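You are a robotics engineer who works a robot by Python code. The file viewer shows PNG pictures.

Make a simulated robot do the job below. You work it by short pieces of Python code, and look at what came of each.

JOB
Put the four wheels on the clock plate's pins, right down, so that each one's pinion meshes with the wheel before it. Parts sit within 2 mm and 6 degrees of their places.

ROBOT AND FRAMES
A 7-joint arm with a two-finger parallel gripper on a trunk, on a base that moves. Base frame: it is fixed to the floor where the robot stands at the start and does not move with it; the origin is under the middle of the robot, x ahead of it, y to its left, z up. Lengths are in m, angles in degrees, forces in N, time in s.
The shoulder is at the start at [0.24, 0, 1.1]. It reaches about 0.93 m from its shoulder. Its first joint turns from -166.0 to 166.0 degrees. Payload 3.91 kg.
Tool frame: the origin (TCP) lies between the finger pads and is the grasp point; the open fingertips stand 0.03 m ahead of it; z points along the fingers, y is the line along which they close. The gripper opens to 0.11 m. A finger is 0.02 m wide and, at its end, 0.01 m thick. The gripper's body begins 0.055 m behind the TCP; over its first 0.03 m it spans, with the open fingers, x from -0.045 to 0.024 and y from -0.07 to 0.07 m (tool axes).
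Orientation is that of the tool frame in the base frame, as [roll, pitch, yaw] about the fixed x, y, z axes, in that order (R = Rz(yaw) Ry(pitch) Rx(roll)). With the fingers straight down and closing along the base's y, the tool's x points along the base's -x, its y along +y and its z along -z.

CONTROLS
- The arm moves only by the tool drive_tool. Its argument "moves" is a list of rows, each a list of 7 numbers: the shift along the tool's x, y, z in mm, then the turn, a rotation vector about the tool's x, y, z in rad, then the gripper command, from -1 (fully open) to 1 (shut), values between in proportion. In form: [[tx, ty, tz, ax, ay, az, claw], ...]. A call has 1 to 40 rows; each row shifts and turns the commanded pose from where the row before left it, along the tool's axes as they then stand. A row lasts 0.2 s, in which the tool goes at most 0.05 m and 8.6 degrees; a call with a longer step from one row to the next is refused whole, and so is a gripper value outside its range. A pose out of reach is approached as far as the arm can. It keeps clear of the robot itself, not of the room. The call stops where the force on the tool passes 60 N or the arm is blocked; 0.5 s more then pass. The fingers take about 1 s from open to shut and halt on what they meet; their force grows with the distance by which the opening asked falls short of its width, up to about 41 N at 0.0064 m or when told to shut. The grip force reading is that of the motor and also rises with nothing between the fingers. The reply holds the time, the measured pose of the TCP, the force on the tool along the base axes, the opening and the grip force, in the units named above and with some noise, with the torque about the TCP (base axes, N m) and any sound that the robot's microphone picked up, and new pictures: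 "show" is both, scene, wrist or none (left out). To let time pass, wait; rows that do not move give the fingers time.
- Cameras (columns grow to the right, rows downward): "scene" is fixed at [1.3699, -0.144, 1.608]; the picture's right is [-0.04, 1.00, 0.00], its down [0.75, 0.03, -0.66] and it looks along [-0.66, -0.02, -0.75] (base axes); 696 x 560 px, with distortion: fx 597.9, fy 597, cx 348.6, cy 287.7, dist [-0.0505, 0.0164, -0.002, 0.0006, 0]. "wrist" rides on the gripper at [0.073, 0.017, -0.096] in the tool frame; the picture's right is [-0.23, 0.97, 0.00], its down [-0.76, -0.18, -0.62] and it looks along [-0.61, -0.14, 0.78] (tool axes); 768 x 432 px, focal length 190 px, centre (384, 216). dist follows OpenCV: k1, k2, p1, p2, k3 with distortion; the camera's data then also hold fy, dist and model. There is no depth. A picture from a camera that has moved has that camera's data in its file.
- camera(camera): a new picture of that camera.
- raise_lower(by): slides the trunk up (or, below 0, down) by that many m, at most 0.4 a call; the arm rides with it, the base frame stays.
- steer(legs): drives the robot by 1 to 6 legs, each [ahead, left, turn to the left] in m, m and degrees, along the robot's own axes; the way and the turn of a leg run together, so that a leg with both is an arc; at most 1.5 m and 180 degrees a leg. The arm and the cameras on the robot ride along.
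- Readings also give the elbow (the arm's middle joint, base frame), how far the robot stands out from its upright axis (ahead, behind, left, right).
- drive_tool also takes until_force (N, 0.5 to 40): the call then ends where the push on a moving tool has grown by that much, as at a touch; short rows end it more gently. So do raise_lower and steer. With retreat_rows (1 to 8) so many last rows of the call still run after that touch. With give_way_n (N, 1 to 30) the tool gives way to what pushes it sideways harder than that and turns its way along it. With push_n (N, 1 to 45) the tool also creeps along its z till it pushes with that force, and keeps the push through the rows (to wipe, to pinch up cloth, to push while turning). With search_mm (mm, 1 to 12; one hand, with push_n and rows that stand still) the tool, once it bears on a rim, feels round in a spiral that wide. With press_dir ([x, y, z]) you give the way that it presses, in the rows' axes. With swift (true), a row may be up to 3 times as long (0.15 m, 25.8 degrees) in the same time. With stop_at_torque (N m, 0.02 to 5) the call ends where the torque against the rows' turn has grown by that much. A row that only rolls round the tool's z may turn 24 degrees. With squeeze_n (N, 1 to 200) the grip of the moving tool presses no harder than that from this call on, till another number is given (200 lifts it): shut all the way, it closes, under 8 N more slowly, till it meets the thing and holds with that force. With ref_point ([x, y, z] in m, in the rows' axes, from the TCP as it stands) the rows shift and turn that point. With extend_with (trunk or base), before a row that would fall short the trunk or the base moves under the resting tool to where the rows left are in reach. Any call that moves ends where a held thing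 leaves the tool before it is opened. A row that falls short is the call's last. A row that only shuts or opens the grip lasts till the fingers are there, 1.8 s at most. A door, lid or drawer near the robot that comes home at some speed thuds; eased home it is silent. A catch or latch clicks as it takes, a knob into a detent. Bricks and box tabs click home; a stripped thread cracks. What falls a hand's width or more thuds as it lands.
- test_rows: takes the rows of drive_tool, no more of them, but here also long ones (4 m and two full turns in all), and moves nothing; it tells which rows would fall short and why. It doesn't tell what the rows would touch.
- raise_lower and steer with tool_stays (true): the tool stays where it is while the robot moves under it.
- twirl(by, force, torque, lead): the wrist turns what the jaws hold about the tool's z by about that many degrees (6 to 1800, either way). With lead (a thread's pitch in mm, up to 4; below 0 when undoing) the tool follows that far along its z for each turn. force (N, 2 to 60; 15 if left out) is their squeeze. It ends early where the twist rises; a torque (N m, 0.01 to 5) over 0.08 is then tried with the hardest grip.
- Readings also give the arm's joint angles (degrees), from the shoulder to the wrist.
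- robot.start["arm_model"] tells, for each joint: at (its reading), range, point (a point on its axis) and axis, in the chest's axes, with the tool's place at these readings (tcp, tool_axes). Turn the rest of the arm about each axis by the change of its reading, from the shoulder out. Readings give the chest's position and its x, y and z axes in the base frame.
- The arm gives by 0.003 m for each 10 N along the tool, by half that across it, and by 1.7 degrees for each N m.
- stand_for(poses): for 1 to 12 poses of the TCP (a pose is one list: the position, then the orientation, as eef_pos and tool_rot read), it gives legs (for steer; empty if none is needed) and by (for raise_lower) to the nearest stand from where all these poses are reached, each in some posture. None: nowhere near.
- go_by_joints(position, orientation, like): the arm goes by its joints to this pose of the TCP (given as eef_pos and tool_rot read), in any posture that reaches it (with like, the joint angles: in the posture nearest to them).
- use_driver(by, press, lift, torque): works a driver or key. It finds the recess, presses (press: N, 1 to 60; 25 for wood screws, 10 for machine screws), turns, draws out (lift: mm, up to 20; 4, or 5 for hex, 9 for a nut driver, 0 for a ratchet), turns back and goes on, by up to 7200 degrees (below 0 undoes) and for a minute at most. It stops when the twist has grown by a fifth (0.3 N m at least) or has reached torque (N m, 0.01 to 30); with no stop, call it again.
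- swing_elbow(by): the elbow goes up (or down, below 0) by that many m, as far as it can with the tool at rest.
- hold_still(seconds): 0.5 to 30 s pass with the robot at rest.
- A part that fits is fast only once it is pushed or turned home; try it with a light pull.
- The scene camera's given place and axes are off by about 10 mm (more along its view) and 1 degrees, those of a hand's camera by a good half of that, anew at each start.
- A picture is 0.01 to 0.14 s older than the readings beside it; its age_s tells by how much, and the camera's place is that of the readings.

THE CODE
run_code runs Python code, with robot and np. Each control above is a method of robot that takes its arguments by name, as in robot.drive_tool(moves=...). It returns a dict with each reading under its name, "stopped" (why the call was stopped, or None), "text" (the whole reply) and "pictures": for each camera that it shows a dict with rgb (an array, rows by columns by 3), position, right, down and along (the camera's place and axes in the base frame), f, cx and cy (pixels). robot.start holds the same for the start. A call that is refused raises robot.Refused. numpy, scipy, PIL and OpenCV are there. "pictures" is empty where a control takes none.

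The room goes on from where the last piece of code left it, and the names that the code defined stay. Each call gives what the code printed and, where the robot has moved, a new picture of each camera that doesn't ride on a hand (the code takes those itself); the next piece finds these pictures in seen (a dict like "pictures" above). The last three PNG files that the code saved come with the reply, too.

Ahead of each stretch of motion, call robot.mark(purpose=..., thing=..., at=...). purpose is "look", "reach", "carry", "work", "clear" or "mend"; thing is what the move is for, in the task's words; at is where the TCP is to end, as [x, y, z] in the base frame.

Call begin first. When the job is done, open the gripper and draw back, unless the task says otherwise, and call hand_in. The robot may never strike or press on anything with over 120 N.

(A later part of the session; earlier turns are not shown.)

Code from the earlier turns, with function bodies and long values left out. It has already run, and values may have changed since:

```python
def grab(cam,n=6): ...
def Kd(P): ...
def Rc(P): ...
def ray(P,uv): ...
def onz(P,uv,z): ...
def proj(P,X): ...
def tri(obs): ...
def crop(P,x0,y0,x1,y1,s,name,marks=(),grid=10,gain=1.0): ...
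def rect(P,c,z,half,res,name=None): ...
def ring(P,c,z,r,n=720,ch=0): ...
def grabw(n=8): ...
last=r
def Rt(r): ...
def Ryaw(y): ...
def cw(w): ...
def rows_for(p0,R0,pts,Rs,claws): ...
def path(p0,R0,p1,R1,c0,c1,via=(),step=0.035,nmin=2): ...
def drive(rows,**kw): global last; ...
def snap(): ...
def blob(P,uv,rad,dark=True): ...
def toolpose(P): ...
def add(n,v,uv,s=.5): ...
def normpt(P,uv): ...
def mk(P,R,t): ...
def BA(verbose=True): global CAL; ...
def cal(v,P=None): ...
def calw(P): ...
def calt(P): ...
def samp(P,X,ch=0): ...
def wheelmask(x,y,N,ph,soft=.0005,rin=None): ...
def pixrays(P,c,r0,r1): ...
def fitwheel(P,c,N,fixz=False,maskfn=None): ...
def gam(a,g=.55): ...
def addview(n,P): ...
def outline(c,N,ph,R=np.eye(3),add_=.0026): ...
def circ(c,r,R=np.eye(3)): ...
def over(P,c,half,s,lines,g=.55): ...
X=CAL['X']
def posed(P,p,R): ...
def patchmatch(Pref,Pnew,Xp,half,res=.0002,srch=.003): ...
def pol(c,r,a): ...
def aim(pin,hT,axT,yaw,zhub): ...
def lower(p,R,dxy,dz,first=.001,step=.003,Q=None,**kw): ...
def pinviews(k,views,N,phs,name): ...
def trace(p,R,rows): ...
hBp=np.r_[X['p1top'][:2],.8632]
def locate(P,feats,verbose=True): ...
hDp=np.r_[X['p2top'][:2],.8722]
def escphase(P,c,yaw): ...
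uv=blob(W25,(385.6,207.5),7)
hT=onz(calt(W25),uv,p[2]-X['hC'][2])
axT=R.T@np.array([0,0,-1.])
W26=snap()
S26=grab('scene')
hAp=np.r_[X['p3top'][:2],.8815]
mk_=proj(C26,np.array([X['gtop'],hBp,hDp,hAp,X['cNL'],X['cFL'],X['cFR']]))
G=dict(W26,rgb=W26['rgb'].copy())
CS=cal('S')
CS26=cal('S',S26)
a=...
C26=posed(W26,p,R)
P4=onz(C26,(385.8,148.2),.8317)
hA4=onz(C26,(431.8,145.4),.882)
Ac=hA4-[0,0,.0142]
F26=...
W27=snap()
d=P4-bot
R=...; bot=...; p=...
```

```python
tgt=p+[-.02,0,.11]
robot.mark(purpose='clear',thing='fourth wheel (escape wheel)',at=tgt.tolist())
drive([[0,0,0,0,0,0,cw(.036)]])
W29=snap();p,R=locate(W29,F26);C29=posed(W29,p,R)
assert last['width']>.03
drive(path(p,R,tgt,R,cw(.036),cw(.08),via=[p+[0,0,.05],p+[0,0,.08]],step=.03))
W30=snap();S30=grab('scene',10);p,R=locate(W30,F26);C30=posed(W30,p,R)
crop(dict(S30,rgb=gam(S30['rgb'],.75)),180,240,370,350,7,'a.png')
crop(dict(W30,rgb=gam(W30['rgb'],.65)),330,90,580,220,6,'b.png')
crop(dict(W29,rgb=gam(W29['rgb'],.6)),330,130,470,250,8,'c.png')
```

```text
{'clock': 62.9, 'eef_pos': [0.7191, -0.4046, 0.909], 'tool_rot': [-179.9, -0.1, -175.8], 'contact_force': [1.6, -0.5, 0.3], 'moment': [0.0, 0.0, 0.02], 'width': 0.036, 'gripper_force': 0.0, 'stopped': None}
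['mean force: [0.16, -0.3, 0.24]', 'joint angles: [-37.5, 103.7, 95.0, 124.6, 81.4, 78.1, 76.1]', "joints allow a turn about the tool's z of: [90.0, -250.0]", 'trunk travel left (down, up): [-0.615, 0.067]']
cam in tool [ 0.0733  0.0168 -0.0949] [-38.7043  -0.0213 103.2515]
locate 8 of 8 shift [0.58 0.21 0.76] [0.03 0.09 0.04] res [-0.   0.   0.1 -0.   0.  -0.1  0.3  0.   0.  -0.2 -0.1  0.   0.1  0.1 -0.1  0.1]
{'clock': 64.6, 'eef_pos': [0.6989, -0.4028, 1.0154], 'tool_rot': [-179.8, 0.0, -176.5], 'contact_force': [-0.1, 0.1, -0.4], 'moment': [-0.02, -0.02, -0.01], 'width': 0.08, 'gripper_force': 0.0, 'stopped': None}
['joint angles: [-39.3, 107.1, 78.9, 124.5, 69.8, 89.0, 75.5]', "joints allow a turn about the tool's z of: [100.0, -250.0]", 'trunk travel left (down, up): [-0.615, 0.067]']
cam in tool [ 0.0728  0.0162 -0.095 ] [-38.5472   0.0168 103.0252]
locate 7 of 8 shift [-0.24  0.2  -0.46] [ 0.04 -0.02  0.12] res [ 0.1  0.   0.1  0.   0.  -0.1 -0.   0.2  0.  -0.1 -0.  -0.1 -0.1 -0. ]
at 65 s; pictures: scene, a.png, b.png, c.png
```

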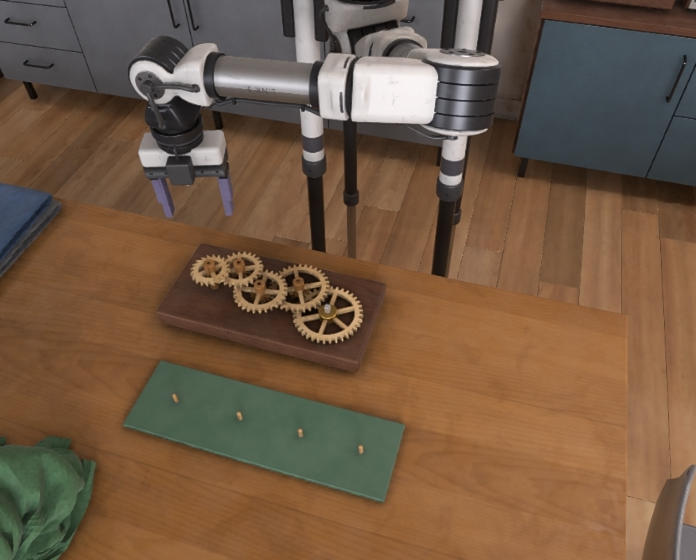

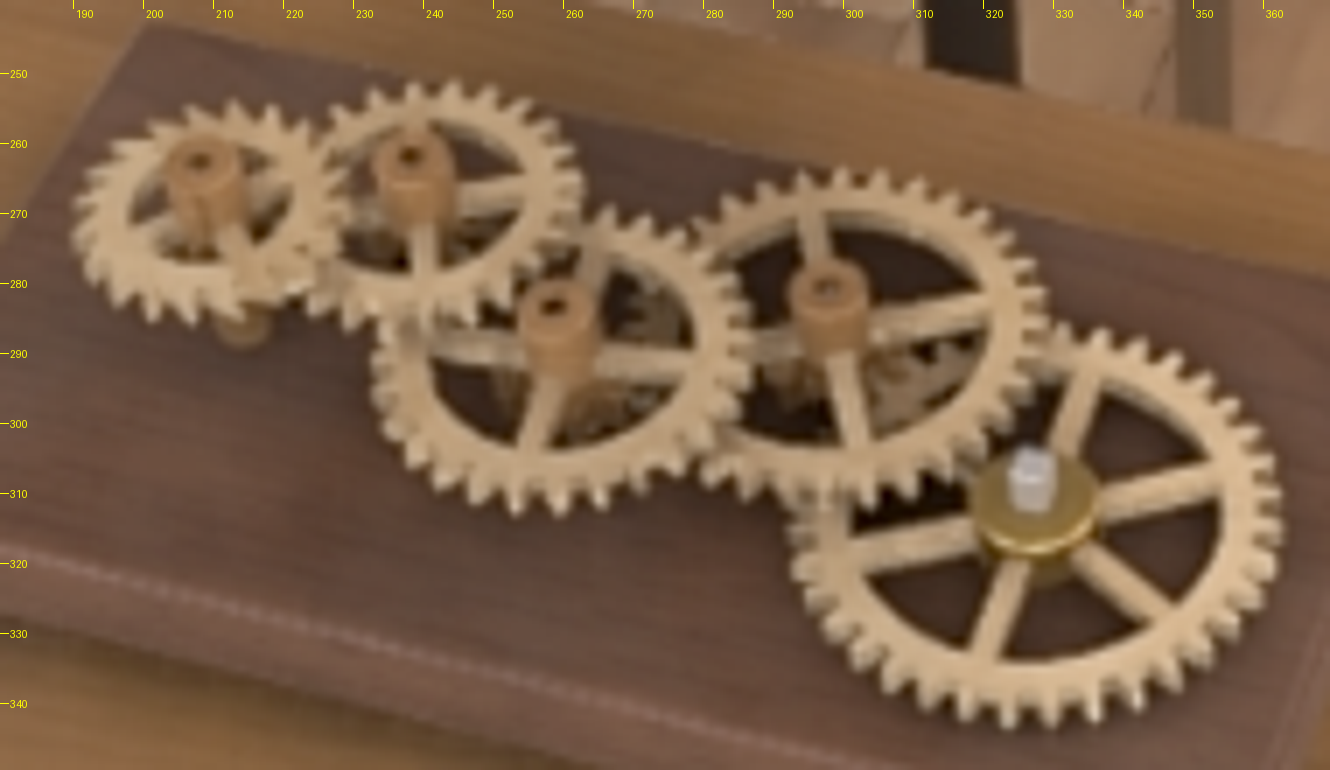

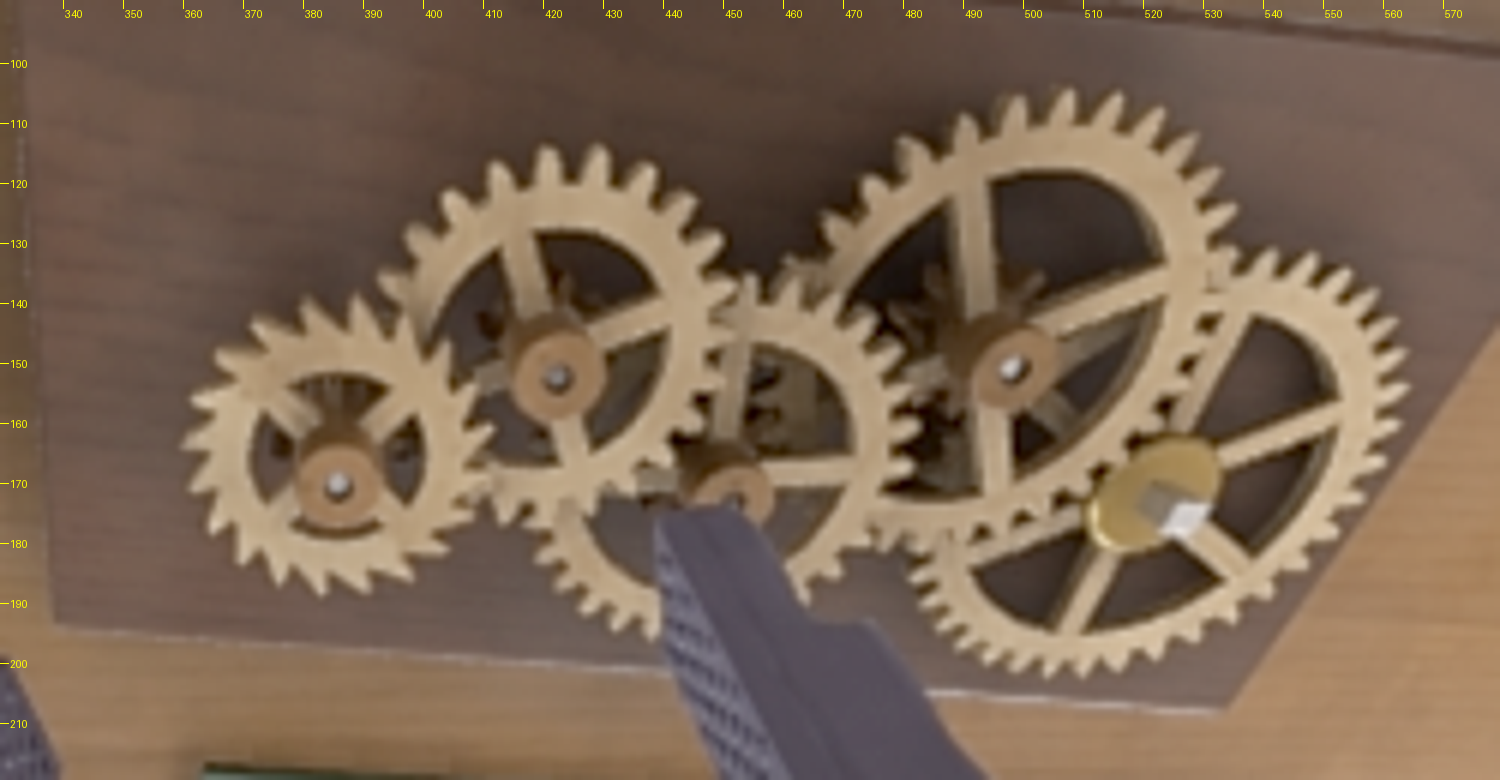

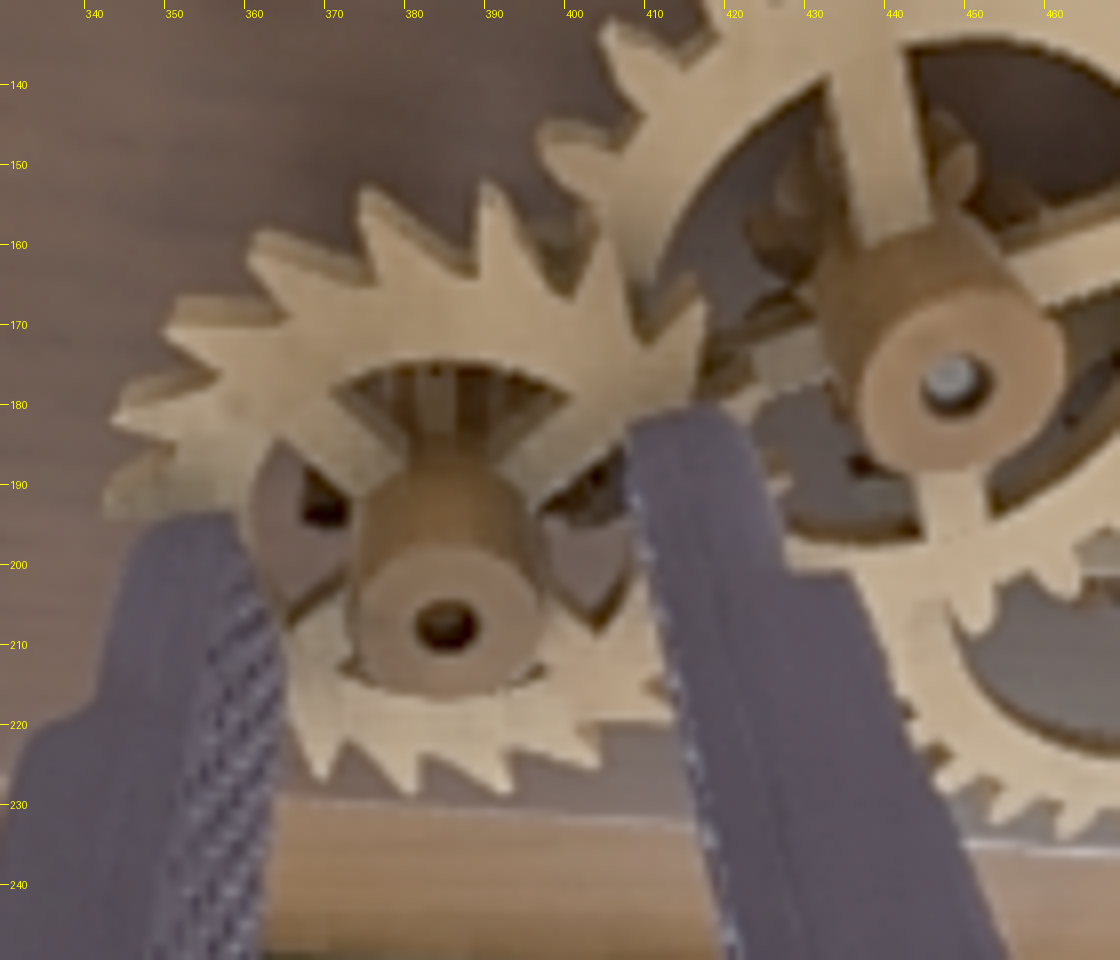

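```python
fin={'B':([(CS,(297.7,280.8)),(C30,(498.3,150.8)),(C26,(525.9,145))],'p1top',.032),
'D':([(CS,(258.6,283.2)),(C26,(466.5,171.5))],'p2top',.041),
'A':([(CS,(238.1,261.7)),(C30,(422.4,152.2)),(C29,(449,177.6))],'p3top',.050),
'C':([(CS,(208,262.6)),(C30,(385.7,170.3)),(C29,(385.3,207.6))],'p4top',.059)}
prev=X['gtop']
for k,(ob,pn,hh) in fin.items():
    h=tri(ob)[0];print(k,h,'off pin mm',((h-X[pn])[:2]*1000).round(1),'foot over plate mm',round((h[2]-hh-.8313)*1000,1),'spacing',round(np.hypot(*(h-prev)[:2])*1000,1));prev=h
for k in ('cNL','cFR','gtop','mat3','mat4'): print(k,patchmatch(CS,cal('S',S30),X[k],.012)[0]-proj(CS,X[k])[0])
```

```text
B [ 0.7307 -0.2597  0.8628] off pin mm [-0.   0.4] foot over plate mm -0.5 spacing 68.5
D [ 0.7459 -0.3207  0.8727] off pin mm [-1.3 -0.1] foot over plate mm 0.4 spacing 62.9
A [ 0.7081 -0.3589  0.8818] off pin mm [-1.   0.1] foot over plate mm 0.5 spacing 53.7
C [ 0.7193 -0.405   0.8909] off pin mm [-0.6  0.4] foot over plate mm 0.6 spacing 47.5
cNL [-0.0933  0.1655]
cFR [0.0143 0.0306]
gtop [0.1345 0.0923]
mat3 [-0.9386 -0.0475]
mat4 [-0.7499 -0.1539]
at 65 s; pictures: none, as the robot has not moved
```

Request:
hand_in()

```text
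Handed in.
```

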